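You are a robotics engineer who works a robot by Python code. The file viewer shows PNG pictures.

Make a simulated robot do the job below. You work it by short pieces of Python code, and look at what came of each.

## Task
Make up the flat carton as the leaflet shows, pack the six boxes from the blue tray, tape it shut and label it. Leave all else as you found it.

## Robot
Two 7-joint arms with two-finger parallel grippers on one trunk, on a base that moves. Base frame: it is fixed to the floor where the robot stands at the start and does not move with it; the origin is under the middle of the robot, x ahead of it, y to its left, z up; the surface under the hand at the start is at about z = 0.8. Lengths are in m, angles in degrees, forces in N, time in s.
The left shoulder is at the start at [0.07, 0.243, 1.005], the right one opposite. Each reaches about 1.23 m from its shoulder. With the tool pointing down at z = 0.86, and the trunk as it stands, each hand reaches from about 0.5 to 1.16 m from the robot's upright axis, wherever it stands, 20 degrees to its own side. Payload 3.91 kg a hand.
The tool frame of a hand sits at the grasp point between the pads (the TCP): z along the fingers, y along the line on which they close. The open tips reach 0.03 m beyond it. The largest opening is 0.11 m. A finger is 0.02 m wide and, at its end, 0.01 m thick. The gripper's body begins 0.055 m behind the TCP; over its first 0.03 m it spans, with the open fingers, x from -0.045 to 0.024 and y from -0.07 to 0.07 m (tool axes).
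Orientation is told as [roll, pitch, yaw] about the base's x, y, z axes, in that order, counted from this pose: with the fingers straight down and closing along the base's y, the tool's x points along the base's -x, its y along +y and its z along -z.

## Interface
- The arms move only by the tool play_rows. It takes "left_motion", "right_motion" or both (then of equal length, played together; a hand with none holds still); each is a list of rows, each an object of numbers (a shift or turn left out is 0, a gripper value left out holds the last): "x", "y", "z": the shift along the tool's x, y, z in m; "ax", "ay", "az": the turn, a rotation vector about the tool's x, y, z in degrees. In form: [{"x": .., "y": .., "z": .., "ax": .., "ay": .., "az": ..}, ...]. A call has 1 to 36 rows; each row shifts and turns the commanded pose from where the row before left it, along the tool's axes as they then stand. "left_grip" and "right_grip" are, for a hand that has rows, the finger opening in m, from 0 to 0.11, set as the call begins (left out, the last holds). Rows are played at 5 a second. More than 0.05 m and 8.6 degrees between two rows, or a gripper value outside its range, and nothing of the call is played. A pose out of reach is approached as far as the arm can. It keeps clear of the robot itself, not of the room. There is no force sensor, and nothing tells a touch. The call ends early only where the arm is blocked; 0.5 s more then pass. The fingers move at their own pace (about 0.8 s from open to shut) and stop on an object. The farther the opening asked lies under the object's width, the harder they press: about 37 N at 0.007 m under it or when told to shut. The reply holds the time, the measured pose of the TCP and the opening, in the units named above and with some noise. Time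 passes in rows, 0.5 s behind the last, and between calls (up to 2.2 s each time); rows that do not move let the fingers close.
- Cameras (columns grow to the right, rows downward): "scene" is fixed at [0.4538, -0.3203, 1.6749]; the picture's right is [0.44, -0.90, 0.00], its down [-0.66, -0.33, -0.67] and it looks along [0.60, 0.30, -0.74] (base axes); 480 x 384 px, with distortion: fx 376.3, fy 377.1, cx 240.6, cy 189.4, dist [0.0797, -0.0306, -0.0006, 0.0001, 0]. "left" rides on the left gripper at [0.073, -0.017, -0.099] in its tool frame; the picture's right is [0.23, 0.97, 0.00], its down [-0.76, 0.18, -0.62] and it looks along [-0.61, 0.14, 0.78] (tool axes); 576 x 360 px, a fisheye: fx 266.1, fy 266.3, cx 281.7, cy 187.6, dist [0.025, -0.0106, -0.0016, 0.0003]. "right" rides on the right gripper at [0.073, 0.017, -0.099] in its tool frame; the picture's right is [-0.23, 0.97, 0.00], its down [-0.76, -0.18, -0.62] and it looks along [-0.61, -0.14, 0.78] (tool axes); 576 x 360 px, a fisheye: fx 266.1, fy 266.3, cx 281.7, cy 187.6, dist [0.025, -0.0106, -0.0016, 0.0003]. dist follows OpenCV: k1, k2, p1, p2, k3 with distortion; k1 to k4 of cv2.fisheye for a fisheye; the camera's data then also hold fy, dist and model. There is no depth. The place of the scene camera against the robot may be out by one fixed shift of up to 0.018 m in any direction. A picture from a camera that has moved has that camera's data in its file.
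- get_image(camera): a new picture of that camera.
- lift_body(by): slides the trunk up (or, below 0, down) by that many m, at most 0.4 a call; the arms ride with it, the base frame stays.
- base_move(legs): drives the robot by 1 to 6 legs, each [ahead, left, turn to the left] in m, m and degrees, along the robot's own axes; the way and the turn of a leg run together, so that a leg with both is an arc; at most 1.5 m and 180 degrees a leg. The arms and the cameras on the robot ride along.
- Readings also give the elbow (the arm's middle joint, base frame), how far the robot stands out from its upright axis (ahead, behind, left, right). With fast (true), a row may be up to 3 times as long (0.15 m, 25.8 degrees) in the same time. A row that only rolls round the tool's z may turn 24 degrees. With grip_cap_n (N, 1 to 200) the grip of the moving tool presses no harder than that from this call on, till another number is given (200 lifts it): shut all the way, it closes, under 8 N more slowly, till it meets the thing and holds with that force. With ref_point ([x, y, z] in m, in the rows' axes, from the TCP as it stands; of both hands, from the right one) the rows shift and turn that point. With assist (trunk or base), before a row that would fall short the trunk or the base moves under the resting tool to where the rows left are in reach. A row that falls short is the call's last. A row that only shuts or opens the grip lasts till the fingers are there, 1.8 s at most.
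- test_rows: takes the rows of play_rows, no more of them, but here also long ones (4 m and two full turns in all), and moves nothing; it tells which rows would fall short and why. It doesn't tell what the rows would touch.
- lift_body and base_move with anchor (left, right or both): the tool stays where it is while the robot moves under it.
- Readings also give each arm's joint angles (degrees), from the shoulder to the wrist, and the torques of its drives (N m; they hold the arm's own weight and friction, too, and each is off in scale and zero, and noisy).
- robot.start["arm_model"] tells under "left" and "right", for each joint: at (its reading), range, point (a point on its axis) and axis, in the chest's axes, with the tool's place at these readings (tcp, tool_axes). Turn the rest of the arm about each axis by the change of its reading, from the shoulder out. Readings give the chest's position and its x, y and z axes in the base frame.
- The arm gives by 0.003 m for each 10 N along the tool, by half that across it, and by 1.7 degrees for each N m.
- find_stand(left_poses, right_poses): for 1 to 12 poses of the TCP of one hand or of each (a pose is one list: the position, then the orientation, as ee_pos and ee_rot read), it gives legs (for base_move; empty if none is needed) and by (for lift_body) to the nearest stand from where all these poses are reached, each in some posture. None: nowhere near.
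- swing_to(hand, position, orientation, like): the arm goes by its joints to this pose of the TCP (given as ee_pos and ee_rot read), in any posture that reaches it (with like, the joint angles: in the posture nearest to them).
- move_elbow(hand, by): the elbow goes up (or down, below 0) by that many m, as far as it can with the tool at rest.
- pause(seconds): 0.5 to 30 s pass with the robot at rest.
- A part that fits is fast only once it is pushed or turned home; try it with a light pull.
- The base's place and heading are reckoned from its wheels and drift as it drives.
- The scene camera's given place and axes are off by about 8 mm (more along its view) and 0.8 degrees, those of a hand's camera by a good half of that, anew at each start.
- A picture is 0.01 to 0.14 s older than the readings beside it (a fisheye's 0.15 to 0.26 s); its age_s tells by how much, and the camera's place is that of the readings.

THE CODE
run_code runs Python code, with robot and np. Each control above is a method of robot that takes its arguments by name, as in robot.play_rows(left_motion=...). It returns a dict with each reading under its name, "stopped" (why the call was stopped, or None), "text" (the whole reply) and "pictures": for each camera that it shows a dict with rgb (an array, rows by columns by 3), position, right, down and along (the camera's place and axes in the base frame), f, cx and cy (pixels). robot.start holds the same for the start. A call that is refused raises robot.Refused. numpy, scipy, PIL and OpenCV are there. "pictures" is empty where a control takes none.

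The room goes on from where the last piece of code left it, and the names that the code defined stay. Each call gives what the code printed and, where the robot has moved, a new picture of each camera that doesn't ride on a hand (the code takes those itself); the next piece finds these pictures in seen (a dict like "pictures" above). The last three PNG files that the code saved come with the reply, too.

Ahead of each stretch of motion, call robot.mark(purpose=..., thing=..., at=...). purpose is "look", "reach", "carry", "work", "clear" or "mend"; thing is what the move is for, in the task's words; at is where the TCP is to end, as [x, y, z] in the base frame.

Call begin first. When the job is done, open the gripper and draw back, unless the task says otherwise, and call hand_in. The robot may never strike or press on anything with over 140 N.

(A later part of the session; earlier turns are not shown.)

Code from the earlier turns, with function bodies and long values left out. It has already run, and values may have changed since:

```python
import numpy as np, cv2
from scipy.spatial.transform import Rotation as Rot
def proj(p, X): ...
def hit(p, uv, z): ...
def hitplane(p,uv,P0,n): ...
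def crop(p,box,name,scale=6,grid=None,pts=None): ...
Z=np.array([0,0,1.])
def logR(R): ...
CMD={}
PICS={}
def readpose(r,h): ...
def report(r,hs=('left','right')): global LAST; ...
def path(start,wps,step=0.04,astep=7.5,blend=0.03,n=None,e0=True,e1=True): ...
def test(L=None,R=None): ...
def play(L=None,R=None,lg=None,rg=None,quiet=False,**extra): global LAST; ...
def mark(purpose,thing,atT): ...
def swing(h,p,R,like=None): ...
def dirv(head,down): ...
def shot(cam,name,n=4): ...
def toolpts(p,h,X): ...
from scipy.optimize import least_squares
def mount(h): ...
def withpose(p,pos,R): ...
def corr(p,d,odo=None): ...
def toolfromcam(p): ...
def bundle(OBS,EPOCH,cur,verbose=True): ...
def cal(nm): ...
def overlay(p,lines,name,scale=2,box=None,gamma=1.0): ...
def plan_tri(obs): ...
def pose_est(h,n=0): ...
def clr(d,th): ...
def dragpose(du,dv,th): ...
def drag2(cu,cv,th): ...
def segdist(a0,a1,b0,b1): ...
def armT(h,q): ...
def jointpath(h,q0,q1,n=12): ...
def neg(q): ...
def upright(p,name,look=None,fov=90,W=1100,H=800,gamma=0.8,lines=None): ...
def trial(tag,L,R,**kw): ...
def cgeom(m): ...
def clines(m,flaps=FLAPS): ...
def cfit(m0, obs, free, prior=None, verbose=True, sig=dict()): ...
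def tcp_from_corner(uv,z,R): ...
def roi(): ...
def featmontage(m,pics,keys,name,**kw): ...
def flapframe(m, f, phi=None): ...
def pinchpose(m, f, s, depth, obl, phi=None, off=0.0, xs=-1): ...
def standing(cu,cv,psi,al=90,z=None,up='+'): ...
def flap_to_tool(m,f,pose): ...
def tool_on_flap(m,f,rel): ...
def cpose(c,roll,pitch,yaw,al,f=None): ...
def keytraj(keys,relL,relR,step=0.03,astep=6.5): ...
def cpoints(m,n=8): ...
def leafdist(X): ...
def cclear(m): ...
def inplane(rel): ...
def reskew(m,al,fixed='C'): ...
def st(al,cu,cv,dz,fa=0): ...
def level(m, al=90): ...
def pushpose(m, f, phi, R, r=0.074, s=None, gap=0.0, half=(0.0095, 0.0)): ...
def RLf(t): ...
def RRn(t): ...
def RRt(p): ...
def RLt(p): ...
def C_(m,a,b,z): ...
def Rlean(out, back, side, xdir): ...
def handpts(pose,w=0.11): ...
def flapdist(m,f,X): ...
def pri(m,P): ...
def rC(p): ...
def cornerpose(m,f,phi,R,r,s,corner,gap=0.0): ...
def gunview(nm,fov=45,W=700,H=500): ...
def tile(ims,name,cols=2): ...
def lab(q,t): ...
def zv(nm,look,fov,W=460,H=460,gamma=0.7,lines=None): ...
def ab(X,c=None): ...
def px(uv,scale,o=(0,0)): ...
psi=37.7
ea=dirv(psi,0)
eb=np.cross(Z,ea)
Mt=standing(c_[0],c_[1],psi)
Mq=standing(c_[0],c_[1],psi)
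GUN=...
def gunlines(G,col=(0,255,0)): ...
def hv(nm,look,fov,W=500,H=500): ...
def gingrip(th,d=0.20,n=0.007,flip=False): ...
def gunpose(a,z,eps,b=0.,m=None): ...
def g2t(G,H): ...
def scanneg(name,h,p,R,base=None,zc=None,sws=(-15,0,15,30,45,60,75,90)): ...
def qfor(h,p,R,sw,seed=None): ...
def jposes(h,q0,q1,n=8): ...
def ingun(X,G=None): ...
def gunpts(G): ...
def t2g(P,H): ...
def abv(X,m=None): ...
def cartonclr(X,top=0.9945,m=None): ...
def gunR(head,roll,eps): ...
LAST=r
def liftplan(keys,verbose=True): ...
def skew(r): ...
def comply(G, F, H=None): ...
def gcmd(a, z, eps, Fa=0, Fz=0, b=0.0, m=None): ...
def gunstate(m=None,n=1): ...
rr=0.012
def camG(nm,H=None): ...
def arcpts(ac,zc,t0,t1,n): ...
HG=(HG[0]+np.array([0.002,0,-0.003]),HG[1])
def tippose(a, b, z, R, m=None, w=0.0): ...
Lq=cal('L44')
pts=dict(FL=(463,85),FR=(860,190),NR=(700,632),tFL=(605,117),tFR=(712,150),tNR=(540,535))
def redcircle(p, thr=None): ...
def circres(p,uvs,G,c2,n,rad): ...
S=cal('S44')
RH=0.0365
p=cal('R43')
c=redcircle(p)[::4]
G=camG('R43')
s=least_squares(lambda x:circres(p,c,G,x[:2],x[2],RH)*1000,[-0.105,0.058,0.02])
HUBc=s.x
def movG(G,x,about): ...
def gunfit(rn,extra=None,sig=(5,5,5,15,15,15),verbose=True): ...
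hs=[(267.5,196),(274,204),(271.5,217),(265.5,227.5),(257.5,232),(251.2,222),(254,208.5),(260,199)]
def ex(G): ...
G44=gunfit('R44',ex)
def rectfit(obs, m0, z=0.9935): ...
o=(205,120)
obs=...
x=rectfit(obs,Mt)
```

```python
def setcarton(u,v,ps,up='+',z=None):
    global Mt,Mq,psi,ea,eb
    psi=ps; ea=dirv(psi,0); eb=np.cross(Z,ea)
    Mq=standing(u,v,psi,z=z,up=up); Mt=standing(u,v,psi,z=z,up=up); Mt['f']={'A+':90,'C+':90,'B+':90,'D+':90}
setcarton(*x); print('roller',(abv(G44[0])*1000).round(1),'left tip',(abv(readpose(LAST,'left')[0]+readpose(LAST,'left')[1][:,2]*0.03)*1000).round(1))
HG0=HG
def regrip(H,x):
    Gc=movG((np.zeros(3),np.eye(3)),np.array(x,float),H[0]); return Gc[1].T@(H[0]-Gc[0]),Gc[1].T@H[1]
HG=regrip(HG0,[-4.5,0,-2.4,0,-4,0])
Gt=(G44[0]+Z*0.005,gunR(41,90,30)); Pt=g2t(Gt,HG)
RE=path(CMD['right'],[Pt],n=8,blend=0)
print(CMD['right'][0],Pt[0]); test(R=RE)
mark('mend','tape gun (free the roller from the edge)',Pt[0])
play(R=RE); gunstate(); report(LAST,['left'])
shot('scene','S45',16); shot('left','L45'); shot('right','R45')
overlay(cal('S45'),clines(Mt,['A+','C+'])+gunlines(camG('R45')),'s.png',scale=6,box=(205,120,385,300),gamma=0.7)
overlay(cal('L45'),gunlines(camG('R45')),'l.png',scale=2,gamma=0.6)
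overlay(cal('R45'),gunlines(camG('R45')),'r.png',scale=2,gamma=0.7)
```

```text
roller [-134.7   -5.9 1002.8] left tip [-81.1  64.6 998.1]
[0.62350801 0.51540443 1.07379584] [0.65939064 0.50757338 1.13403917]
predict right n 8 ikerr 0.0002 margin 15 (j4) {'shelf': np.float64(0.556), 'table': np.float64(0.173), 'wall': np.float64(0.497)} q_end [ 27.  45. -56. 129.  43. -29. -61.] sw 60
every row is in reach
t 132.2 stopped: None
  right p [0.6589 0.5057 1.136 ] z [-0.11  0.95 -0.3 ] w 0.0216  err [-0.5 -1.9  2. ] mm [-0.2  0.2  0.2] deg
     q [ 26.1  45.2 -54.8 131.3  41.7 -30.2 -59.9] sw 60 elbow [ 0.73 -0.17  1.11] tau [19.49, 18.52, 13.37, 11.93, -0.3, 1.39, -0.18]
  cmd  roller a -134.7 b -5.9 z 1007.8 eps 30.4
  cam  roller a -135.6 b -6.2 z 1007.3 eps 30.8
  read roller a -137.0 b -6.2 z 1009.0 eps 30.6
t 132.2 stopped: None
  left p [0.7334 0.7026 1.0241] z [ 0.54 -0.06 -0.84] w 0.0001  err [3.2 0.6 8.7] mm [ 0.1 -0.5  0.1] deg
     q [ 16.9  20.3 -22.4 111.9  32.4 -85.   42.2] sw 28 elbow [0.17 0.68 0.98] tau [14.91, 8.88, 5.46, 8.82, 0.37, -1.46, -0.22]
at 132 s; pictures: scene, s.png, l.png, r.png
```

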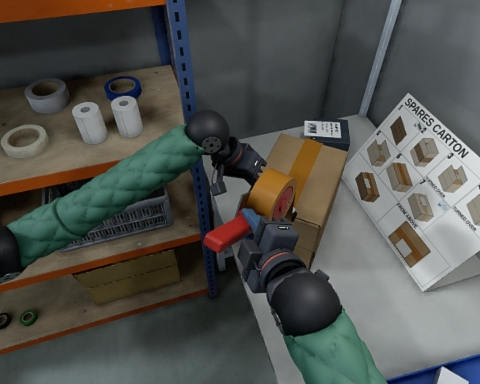

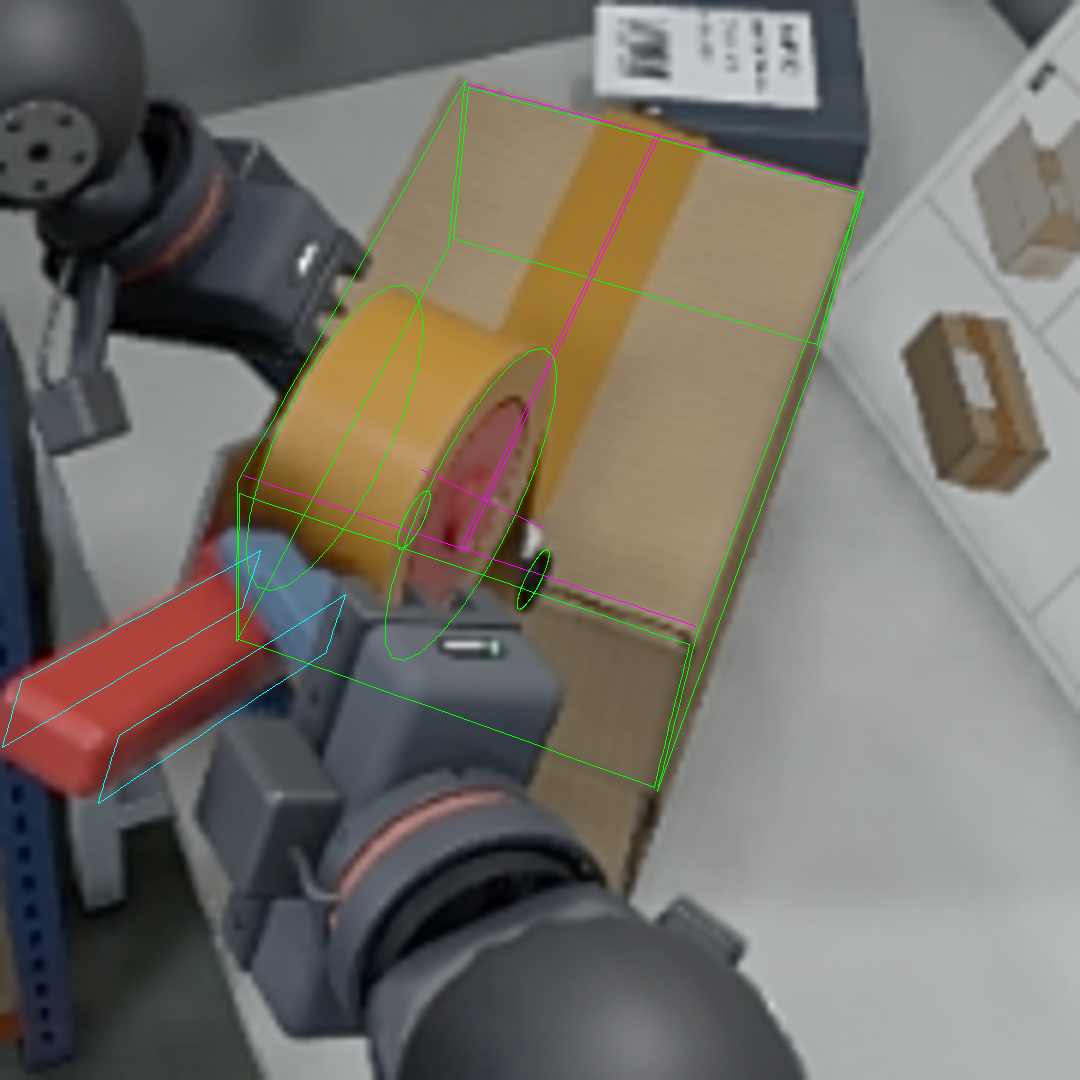

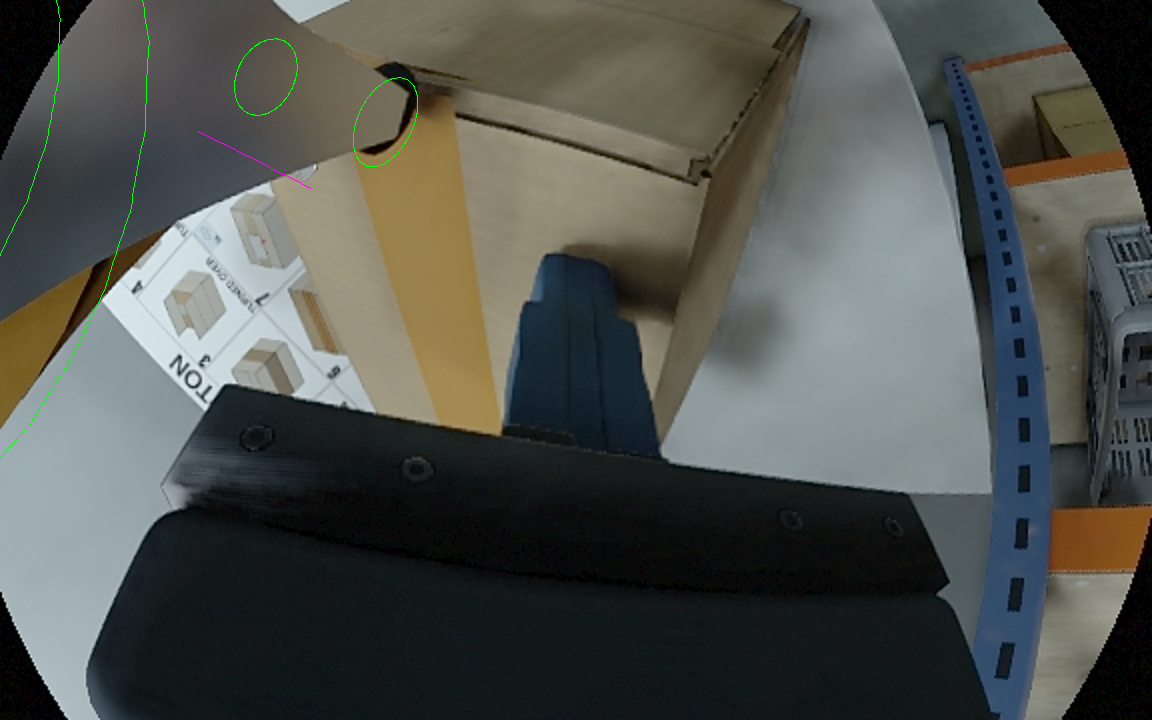

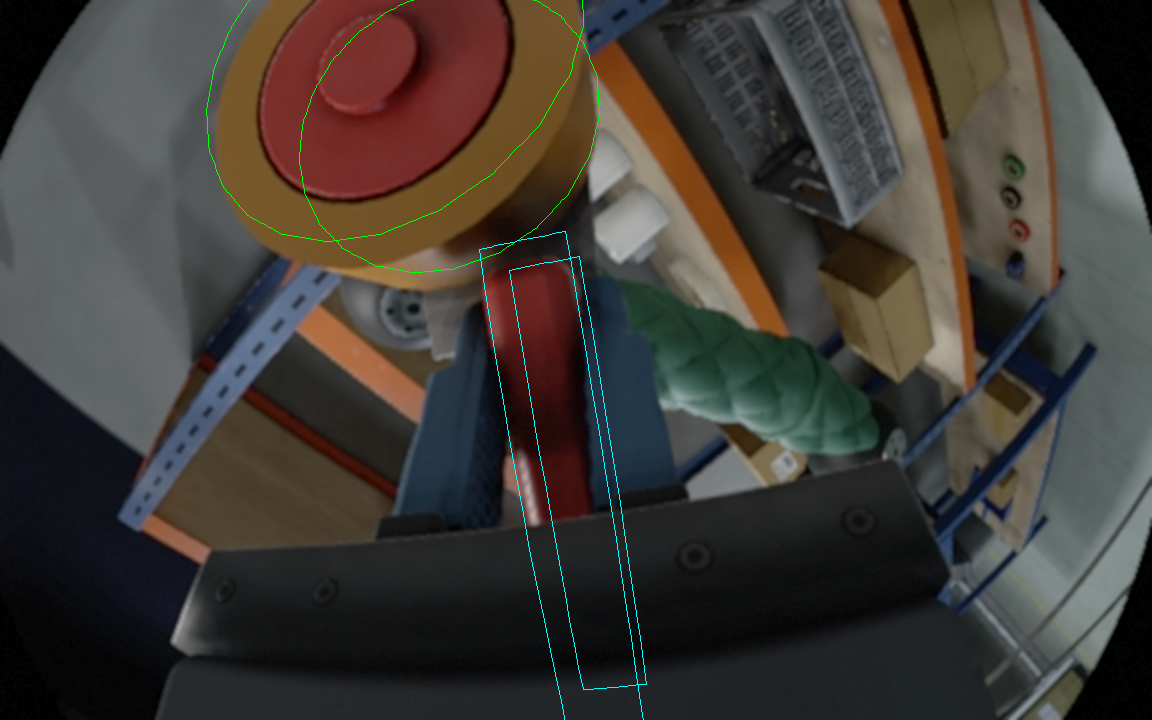

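```python
S=cal('S45'); Lq=cal('L45')
im1=crop(Lq,(160,15,260,95),None,scale=8,grid=10); im2=crop(S,(275,195,325,235),None,scale=16,grid=10)
tile([im1,im2],'a.png',2)
G45=gunfit('R45',sig=(6,0.3,6,0.2,8,0.3)); print((abv(G45[0])*1000).round(1),np.degrees(np.arctan2(G45[1][1,2],G45[1][0,2]))+90)
overlay(S,gunlines(G45),'s.png',scale=10,box=(200,160,320,280),gamma=0.7)
overlay(Lq,gunlines(G45)+clines(Mt,['A+','C+','D+']),'l.png',scale=4,box=(100,0,420,200),gamma=0.6)
```

```text
gunfit [-5.5 -0.1 -1.  -0.  -0.8 -0.2] sd [0.4 0.3 1.2 0.2 0.5 0.2] rms 0.34 [ 0.  -0.   0.2  0.5  0.5  0.2 -0.9 -0.5 -0.2 -0.  -0.1 -0.7]
[-141.1   -7.1 1009.3] 40.44271458938782
at 132 s; pictures: a.png, s.png, l.png
```

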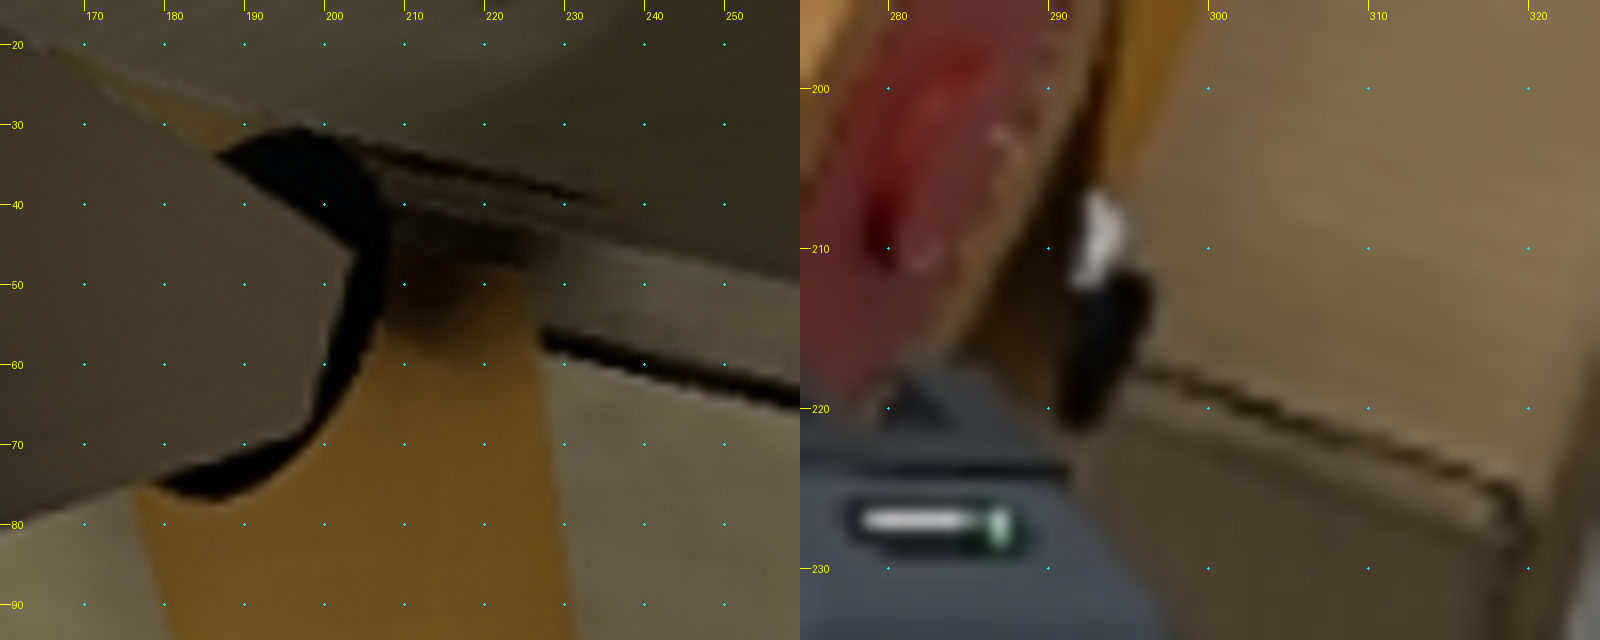

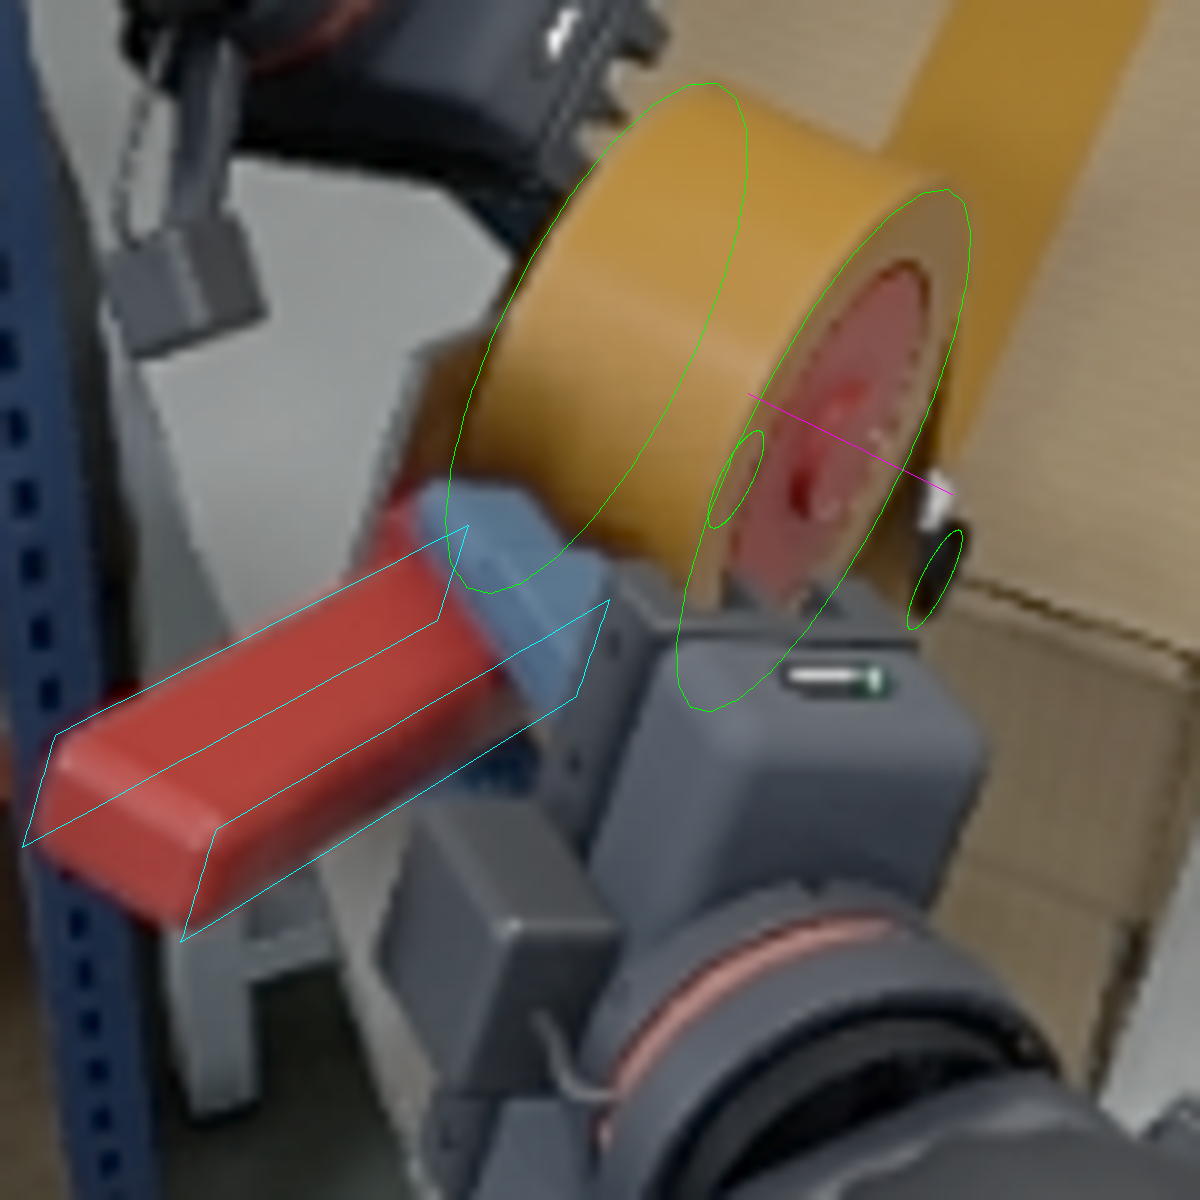

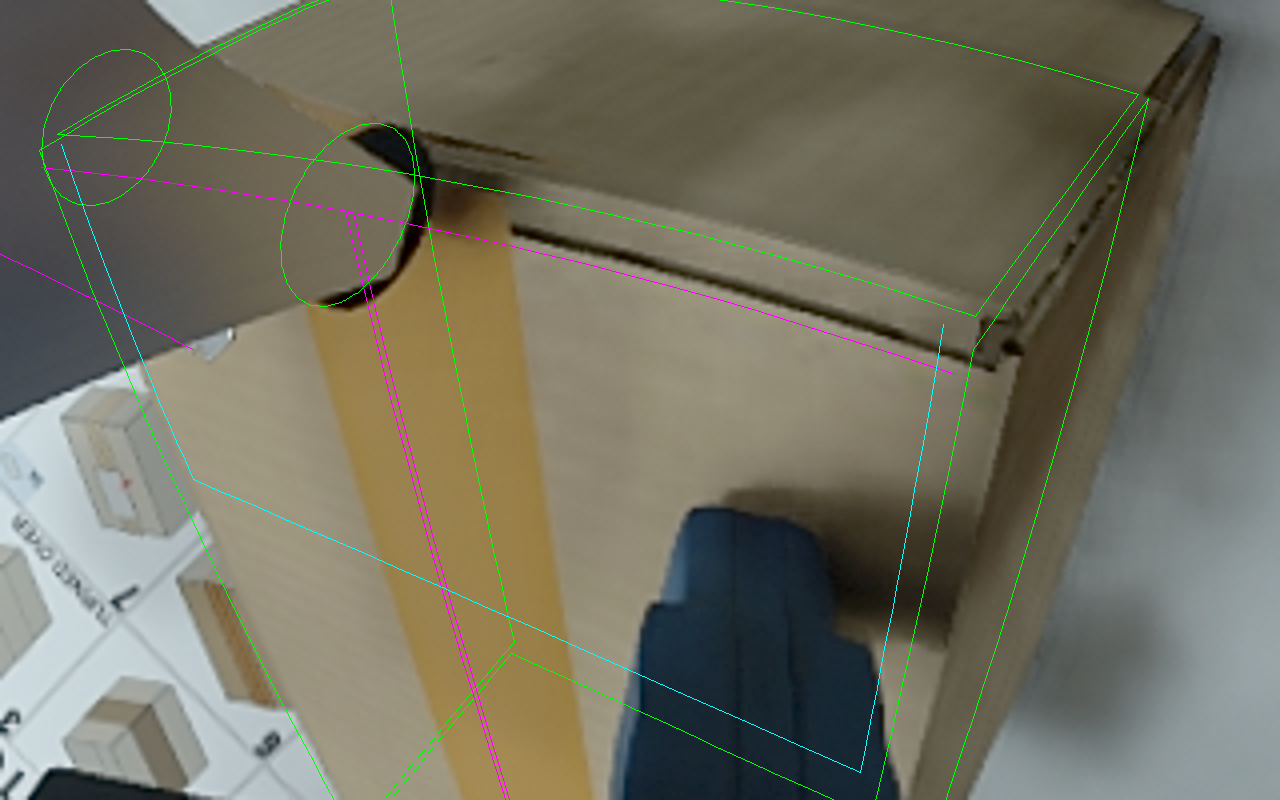

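```python
for uv in ((240,44.5),(260,49.5),(300,62),(343,75)): print('L top edge',(abv(hit(Lq,uv,0.990))*1000).round(1))
for uv in ((300,3),(380,21)): print('L hinge',(abv(hit(Lq,uv,0.894))*1000).round(1))
for uv in ((296,221),(318,227.8)): print('S top edge',(abv(hit(S,uv,0.990))*1000).round(1))
for uv in ((227,56),(232,95)): print('L tape left edge',(abv(hit(Lq,uv,0.9935))*1000).round(1))
for uv in ((176.5,75),(181,95)): print('L tape right edge',(abv(hit(Lq,uv,0.9935))*1000).round(1))
pT,RT_=toolfromcam(PICS['R45']); HG=(G45[1].T@(pT-G45[0]),G45[1].T@RT_); print(HG[0],np.degrees(logR(HG[1]@HG0[1].T)).round(1)); gunstate()
AN=0.1345; bb=-0.002
w=[gcmd(-AN-rr-0.006,1.003,34,b=bb-0.002),gcmd(-AN-rr-0.007,0.982,36,b=bb)]
RF=path(CMD['right'],w,n=6,blend=0.004)
RF+=path(RF[-1],[gcmd(-AN-rr,0.979,36,Fa=-3.5,b=bb)],n=3,blend=0)
Lh=handpts(readpose(LAST,'left'),0.0)
for P in RF: G=t2g(P,HG); print((abv(G[0])*1000).round(1),'gun-left %.3f'%np.linalg.norm(gunpts(G)[:,None]-Lh[None],axis=2).min())
test(R=RF)
```

```text
L top edge [-135.5   35.5  990. ]
L top edge [-135.    47.2  990. ]
L top edge [-133.7   68.5  990. ]
L top edge [-133.7   89.1  990. ]
L hinge [-130.9   22.9  894. ]
L hinge [-131.8   86.1  894. ]
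S top edge [-137.2  -37.8  990. ]
S top edge [-135.6  -87.1  990. ]
L tape left edge [-129.2   29.1  993.5]
L tape left edge [-103.6   28.8  993.5]
L tape right edge [-106.9  -16.5  993.5]
L tape right edge [-89.9 -17.9 993.5]
[-0.19339543  0.03115639  0.00833387] [-0.   4.8  0.2]
  cmd  roller a -140.1 b -6.8 z 1009.7 eps 30.7
  cam  roller a -141.1 b -7.1 z 1009.3 eps 31.1
  read roller a -142.4 b -7.1 z 1011.0 eps 30.9
[-141.4   -6.4 1008.8] gun-left 0.021
[-144.5   -5.5 1006.9] gun-left 0.023
[-148.1   -4.7 1005. ] gun-left 0.022
[-151.8   -3.5 1002.4] gun-left 0.022
[-153.2   -2.6  988.4] gun-left 0.021
[-153.5   -2.   982. ] gun-left 0.019
[-150.3   -2.   981.6] gun-left 0.018
[-147.1   -1.9  981.3] gun-left 0.018
[-143.8   -1.9  980.9] gun-left 0.019
predict right n 9 ikerr 0.0001 margin 14 (j4) {'shelf': np.float64(0.571), 'table': np.float64(0.244), 'wall': np.float64(0.423)} q_end [ 43.  51. -71. 125.  77. -21. -83.] sw 75
every row is in reach
at 132 s; pictures: scene
```

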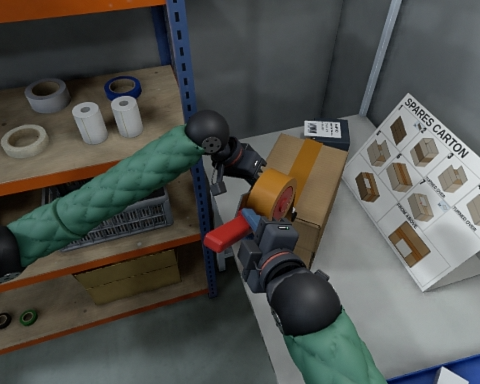

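```python
bb=0.0015
w=[gcmd(-AN-rr-0.006,1.003,34,b=bb-0.002),gcmd(-AN-rr-0.007,0.982,36,b=bb)]
RF=path(CMD['right'],w,n=6,blend=0.004)
RF+=path(RF[-1],[gcmd(-AN-rr,0.979,36,Fa=-3.5,b=bb)],n=3,blend=0)
mark('work','tape on the carton bottom',RF[-1][0])
play(R=RF); gunstate(); report(LAST,['left'])
shot('scene','S46',16); shot('left','L46'); shot('right','R46')
overlay(cal('S46'),clines(Mt,['A+','C+'])+gunlines(camG('R46')),'s.png',scale=6,box=(205,120,385,300),gamma=0.7)
overlay(cal('L46'),gunlines(camG('R46')),'l.png',scale=4,box=(100,0,420,200),gamma=0.6)
```

```text
t 134.2 stopped: None
  right p [0.6812 0.5004 1.1189] z [-0.31  0.88 -0.35] w 0.0216  err [ 0.5 -0.7 -0.9] mm [-0.4  0.6  0.2] deg
     q [ 42.2  51.2 -69.8 125.8  75.1 -22.7 -81. ] sw 74 elbow [ 0.8  -0.17  1.2 ] tau [24.06, 17.44, 18.04, 8.95, -0.35, 1.88, -0.36]
  cmd  roller a -143.8 b 1.6 z 980.9 eps 36.0
  cam  roller a -145.7 b 2.3 z 978.1 eps 36.7
  read roller a -145.7 b 1.6 z 978.4 eps 36.7
t 134.2 stopped: None
  left p [0.7336 0.704  1.0237] z [ 0.54 -0.06 -0.84] w 0.0001  err [3.4 2.1 8.3] mm [ 0.2 -0.6  0.1] deg
     q [ 16.9  20.3 -22.4 112.   32.3 -85.   42.2] sw 28 elbow [0.17 0.69 0.98] tau [12.88, 8.78, 3.59, 9.71, 0.84, -1.83, -0.15]
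at 134 s; pictures: scene, s.png, l.png
```

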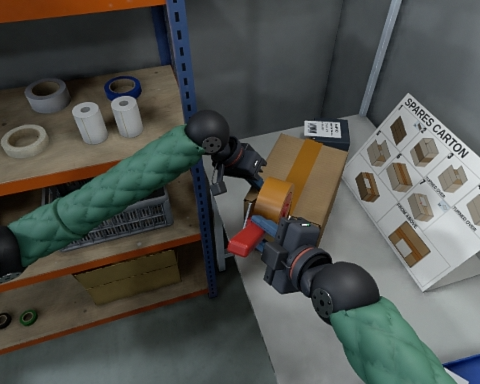

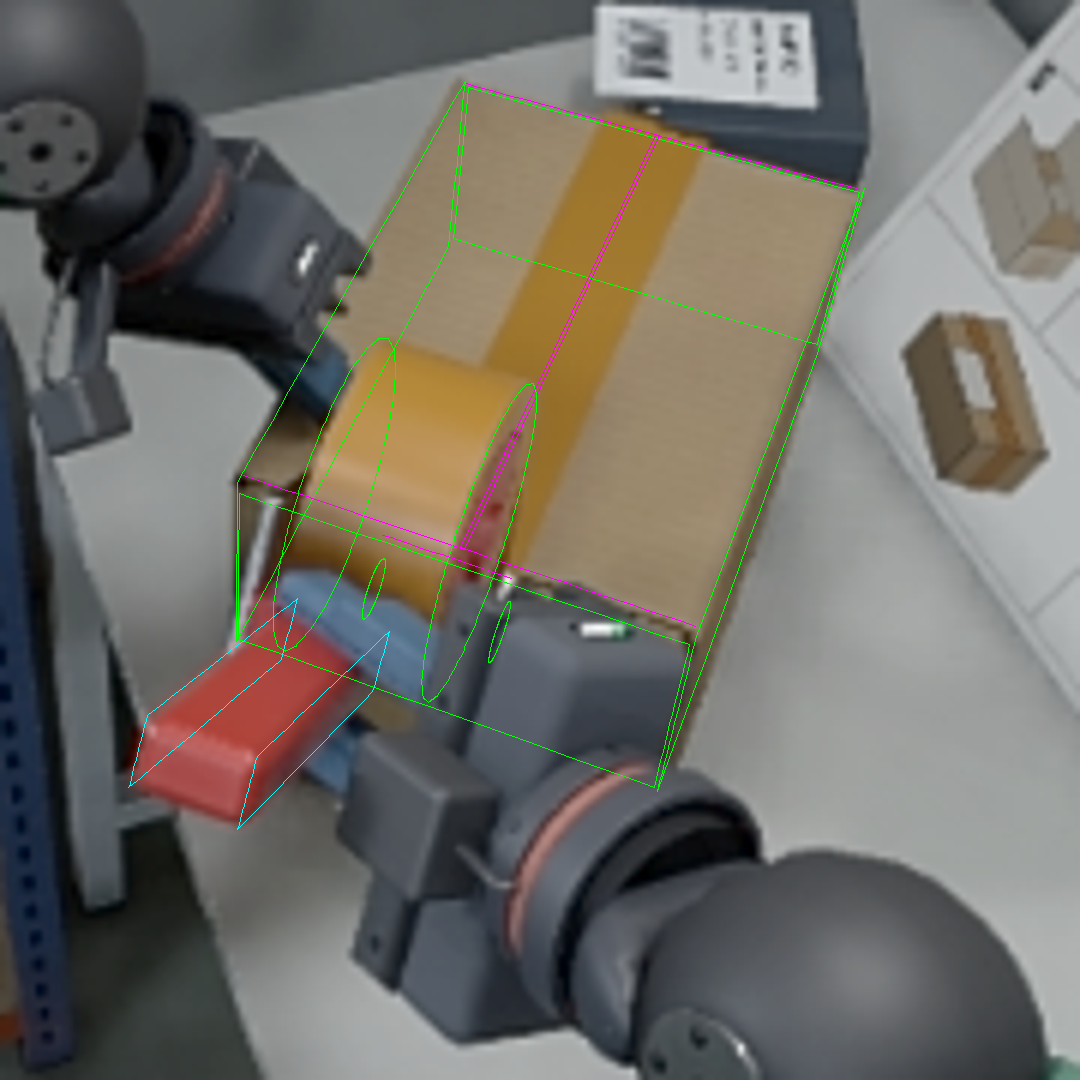

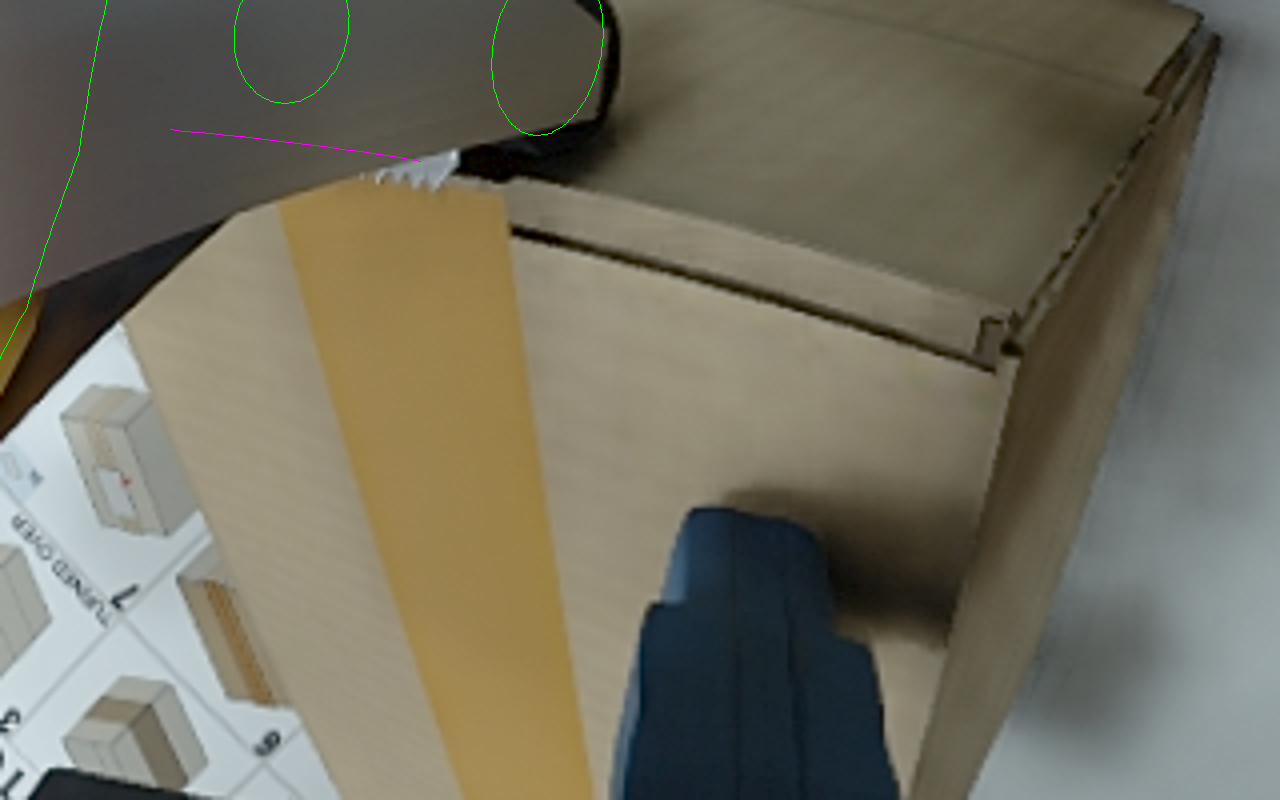

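```python
RG=[gcmd(-an-rr,z,36,Fa=-4.5,b=bb) for z,an in ((0.976,0.1337),(0.965,0.1335),(0.952,0.1332),(0.939,0.1329),(0.930,0.1327),(0.9265,0.1326))]
mark('work','tape on the carton bottom',RG[-1][0])
play(R=RG); gunstate(); report(LAST,['left'])
shot('scene','S47',16); shot('left','L47'); shot('right','R47')
overlay(cal('S47'),clines(Mt,['A+','C+'])+gunlines(camG('R47')),'s.png',scale=6,box=(205,120,385,300),gamma=0.7)
overlay(cal('L47'),gunlines(camG('R47')),'l.png',scale=4,box=(100,0,420,200),gamma=0.6)
```

```text
t 135.8 stopped: None
  right p [0.6835 0.5004 1.0673] z [-0.31  0.88 -0.35] w 0.0216  err [ 1.2 -2.8 -0.5] mm [-0.4  0.6  0.2] deg
     q [ 40.5  50.4 -72.5 121.9  79.2 -19.4 -88.9] sw 75 elbow [ 0.8  -0.17  1.19] tau [25.4, 17.08, 17.98, 8.69, -0.39, 1.86, -0.56]
  cmd  roller a -141.2 b 1.6 z 928.9 eps 36.0
  cam  roller a -143.2 b 0.9 z 926.9 eps 36.8
  read roller a -144.3 b -0.2 z 926.8 eps 36.7
t 135.8 stopped: None
  left p [0.7331 0.7039 1.0238] z [ 0.54 -0.06 -0.84] w 0.0001  err [2.9 2.  8.4] mm [ 0.3 -0.7  0.2] deg
     q [ 16.9  20.3 -22.4 112.   32.3 -85.   42.2] sw 28 elbow [0.17 0.69 0.98] tau [13.7, 7.73, 3.87, 9.26, 0.82, -1.72, -0.14]
at 136 s; pictures: scene, s.png, l.png
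```

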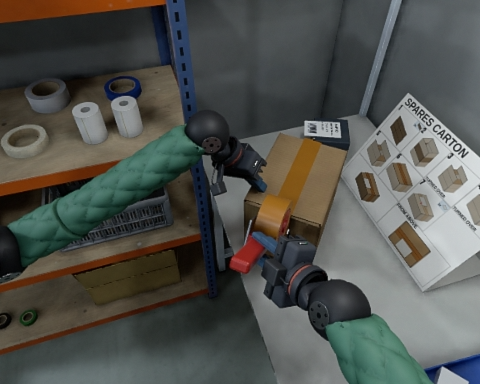

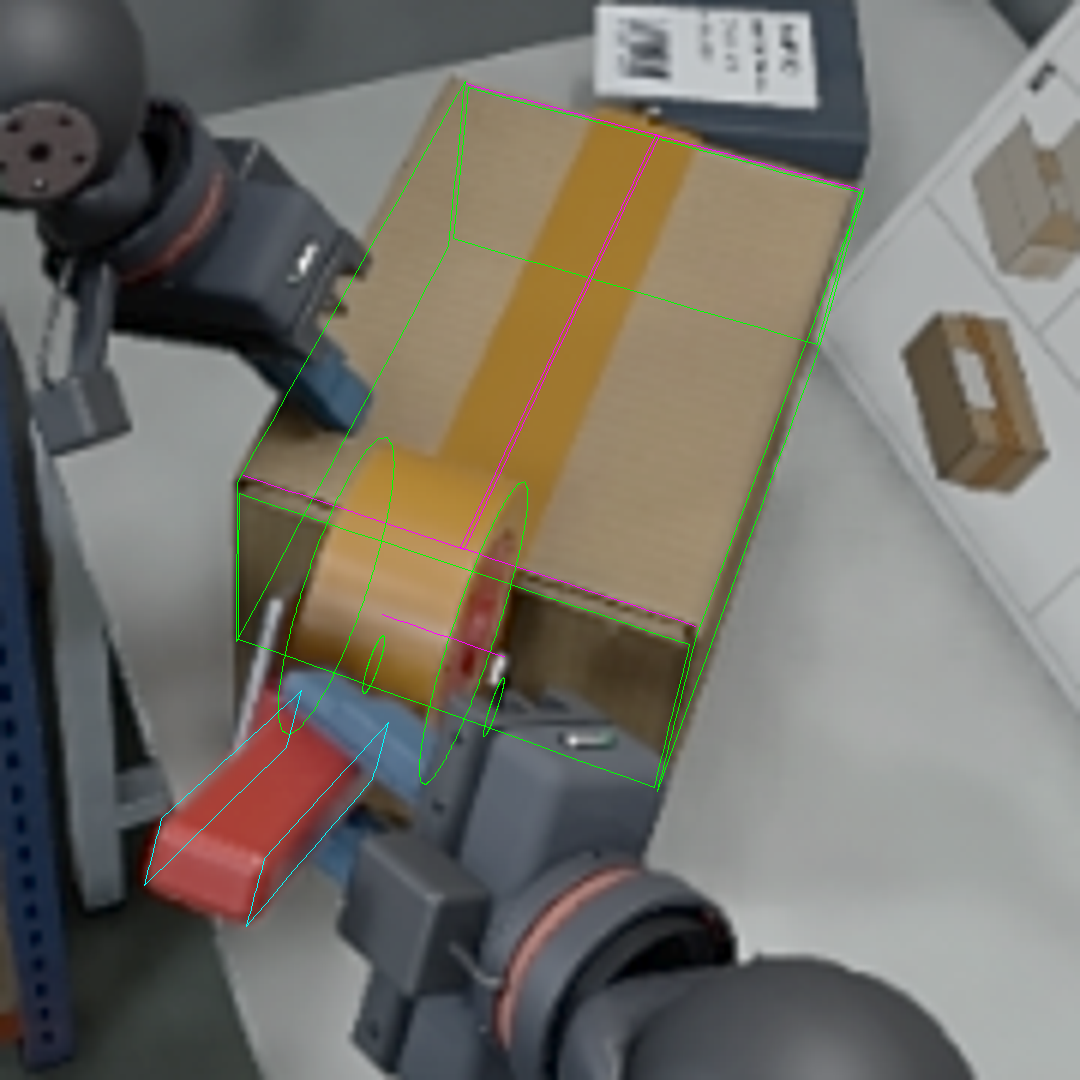

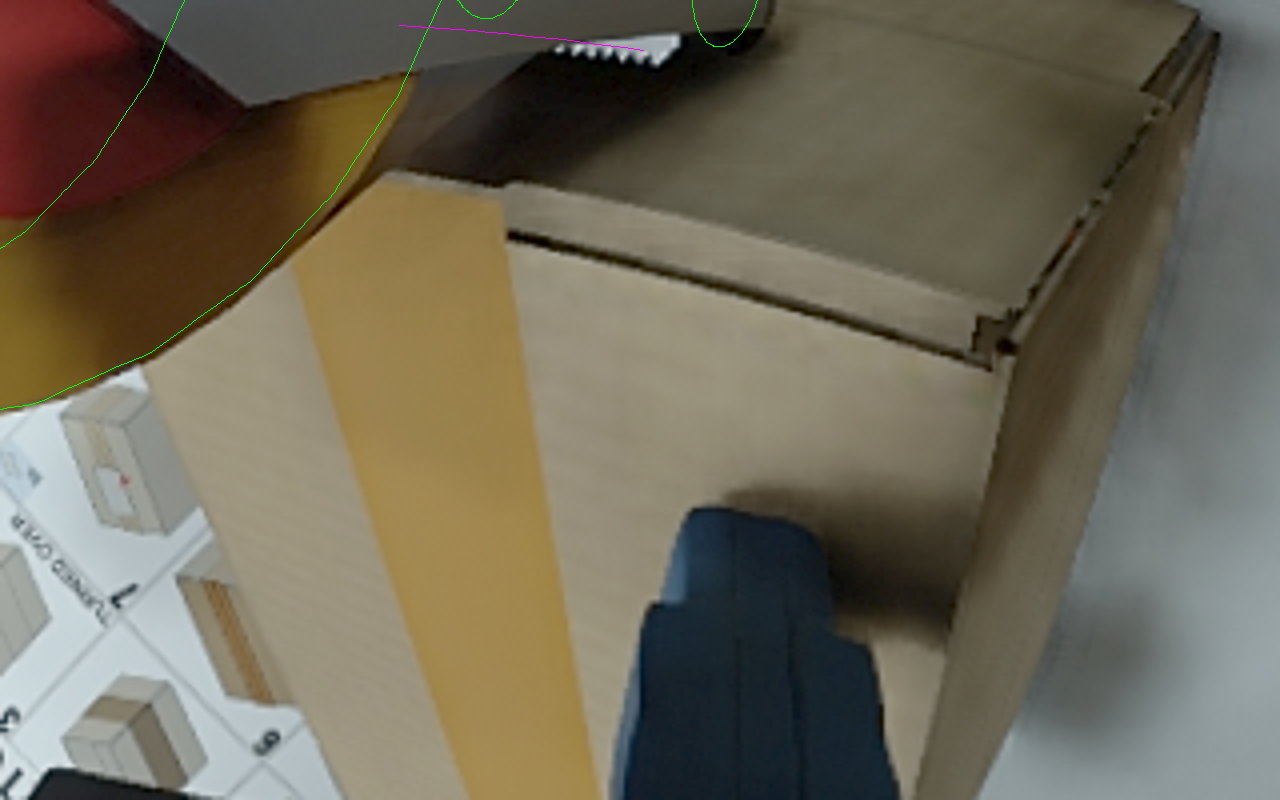

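```python
shot('left','L47',24); Lq=cal('L47')
def bright(p,box,scale,gain,gamma=0.6):
    q=dict(p); q['rgb']=np.clip(((p['rgb']/255.*gain).clip(0,1))**gamma*255,0,255).astype(np.uint8); return crop(q,box,None,scale,grid=20)
bright(Lq,(180,0,320,80),9,4).save('a.png')
bright(cal('S47'),(255,200,320,255),16,2).save('b.png')
```

```text
at 136 s; pictures: a.png, b.png
```

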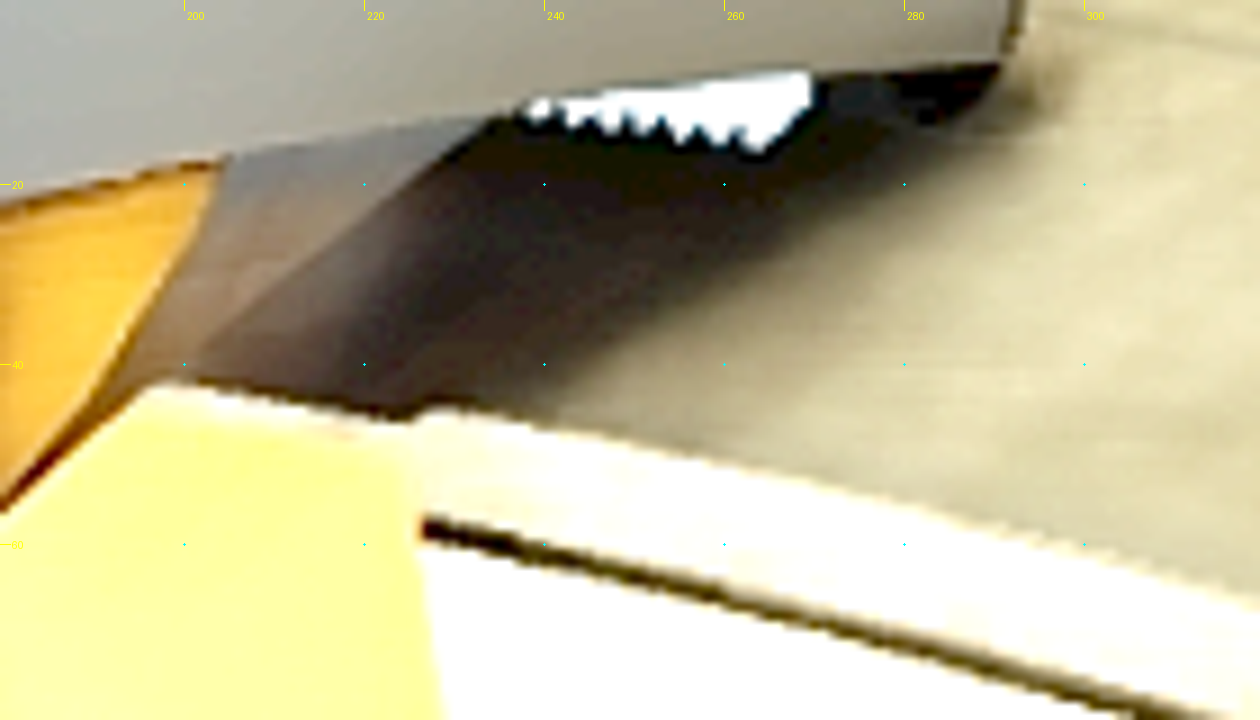

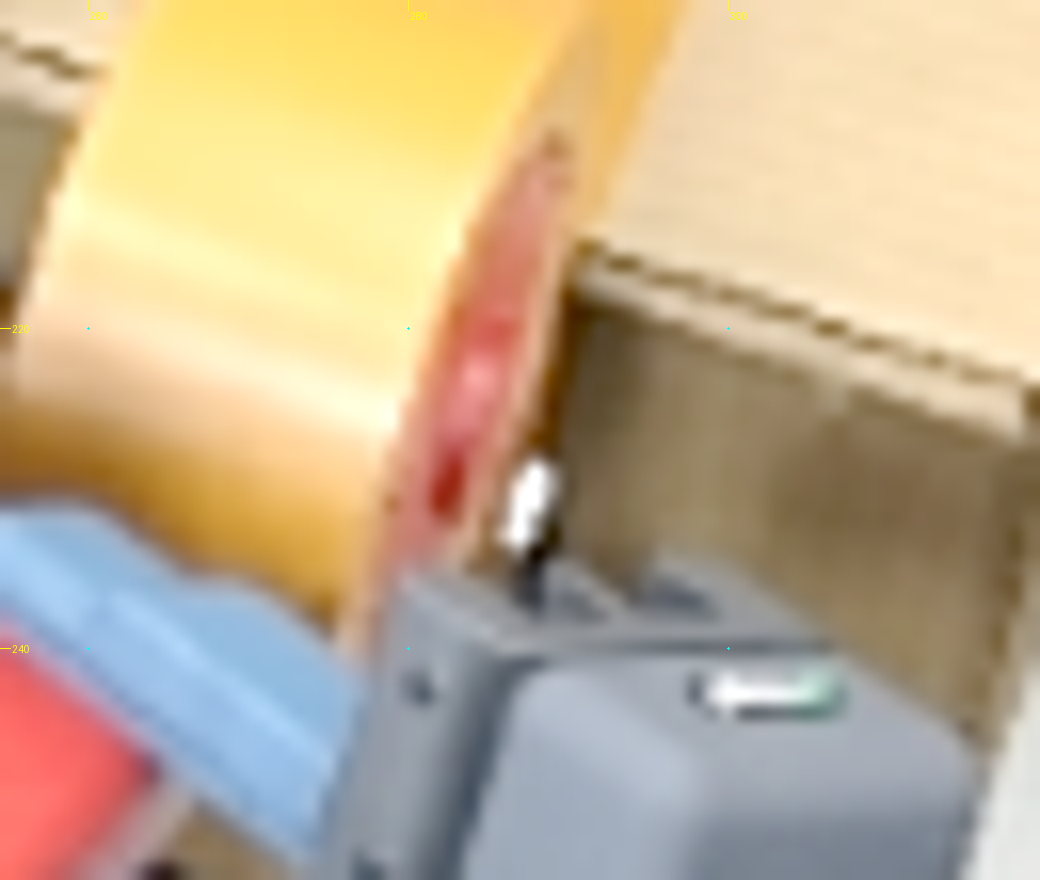

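```python
GUN['blade']=np.array([-0.012,0.0255])
def cutcmd(wall,zr,eps,F,b):
    # roller (or, once it touches, the blade edge) against the near wall
    def bl(e): return gunpose(0,0,e)[1][:,:2]@GUN['blade']
    e0=brentq(lambda e:bl(e)@ea-rr,20,80)
    if eps<=e0: return gcmd(-wall-rr,zr,eps,Fa=-F,b=b)
    return gcmd(-wall-bl(eps)@ea,zr+bl(e0)[2]-bl(eps)[2],eps,Fa=-F,b=b)
from scipy.optimize import brentq
RH_=[cutcmd(0.1317,0.9270,e,3.2,bb) for e in (39,45,51,57,62,66,68)]
pl,Rl=CMD['left']; Ll=[(pl-Z*0.003*min(1,(i+1)/3),Rl) for i in range(len(RH_))]
Lh=handpts(readpose(LAST,'left'),0.0)
for P in RH_: G=t2g(P,HG); X=gunpts(G); print((abv(G[0])*1000).round(1),'gun-left %.3f'%np.linalg.norm(X[:,None]-Lh[None],axis=2).min())
test(Ll,RH_)
mark('work','tape (cut it on the blade)',RH_[-1][0])
play(Ll,RH_); gunstate()
shot('scene','S48',16); shot('left','L48',16); shot('right','R48')
overlay(cal('S48'),clines(Mt,['A+','C+']),'s.png',scale=6,box=(205,120,385,300),gamma=0.7)
bright(cal('L48'),(140,0,340,110),6,2.5).save('l.png')
```

```text
[-141.1    1.6  928.7] gun-left 0.021
[-140.7    1.6  928.6] gun-left 0.015
[-140.7    1.6  928.6] gun-left 0.017
[-143.     1.6  929.8] gun-left 0.020
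[-144.8    1.6  931. ] gun-left 0.022
[-146.2    1.6  932. ] gun-left 0.022
[-146.9    1.6  932.5] gun-left 0.021
predict left n 7 ikerr 0.0000 margin 30 (j6) {'shelf': np.float64(0.18), 'table': np.float64(0.307), 'wall': np.float64(0.375)} q_end [ 17.  20. -23. 110.  33. -84.  42.] sw 28
predict right n 7 ikerr 0.0002 margin 24 (j4) {'shelf': np.float64(0.485), 'table': np.float64(0.295), 'wall': np.float64(0.381)} q_end [ 54.  42. -72. 110.  97. -45. -70.] sw 73
every row is in reach
t 137.7 stopped: None
  left p [0.7342 0.7049 1.0235] z [ 0.54 -0.05 -0.84] w 0.0001  err [ 4.   2.9 11.1] mm [ 0.6 -1.1  0.5] deg
     q [ 16.8  20.3 -22.3 111.7  32.1 -84.3  42. ] sw 28 elbow [0.17 0.69 0.98] tau [7.21, 7.26, 0.02, 6.63, 1.56, -3.31, -0.16]
  right p [0.7352 0.5691 1.1286] z [-0.49  0.67 -0.56] w 0.023  err [-3.1 -3.1  5.1] mm [-1.3  1.7  0.8] deg
     q [ 54.5  41.9 -71.2 111.3  98.1 -46.5 -68.7] sw 73 elbow [ 0.85 -0.06  1.23] tau [29.51, 14.34, 16.88, -2.52, -2.33, 2.19, -0.73]
  cmd  roller a -146.9 b 1.6 z 932.5 eps 68.0
  cam  roller a -157.5 b 4.3 z 934.4 eps 70.3
  read roller a -158.3 b 4.4 z 936.3 eps 70.1
at 138 s; pictures: scene, s.png, l.png
```

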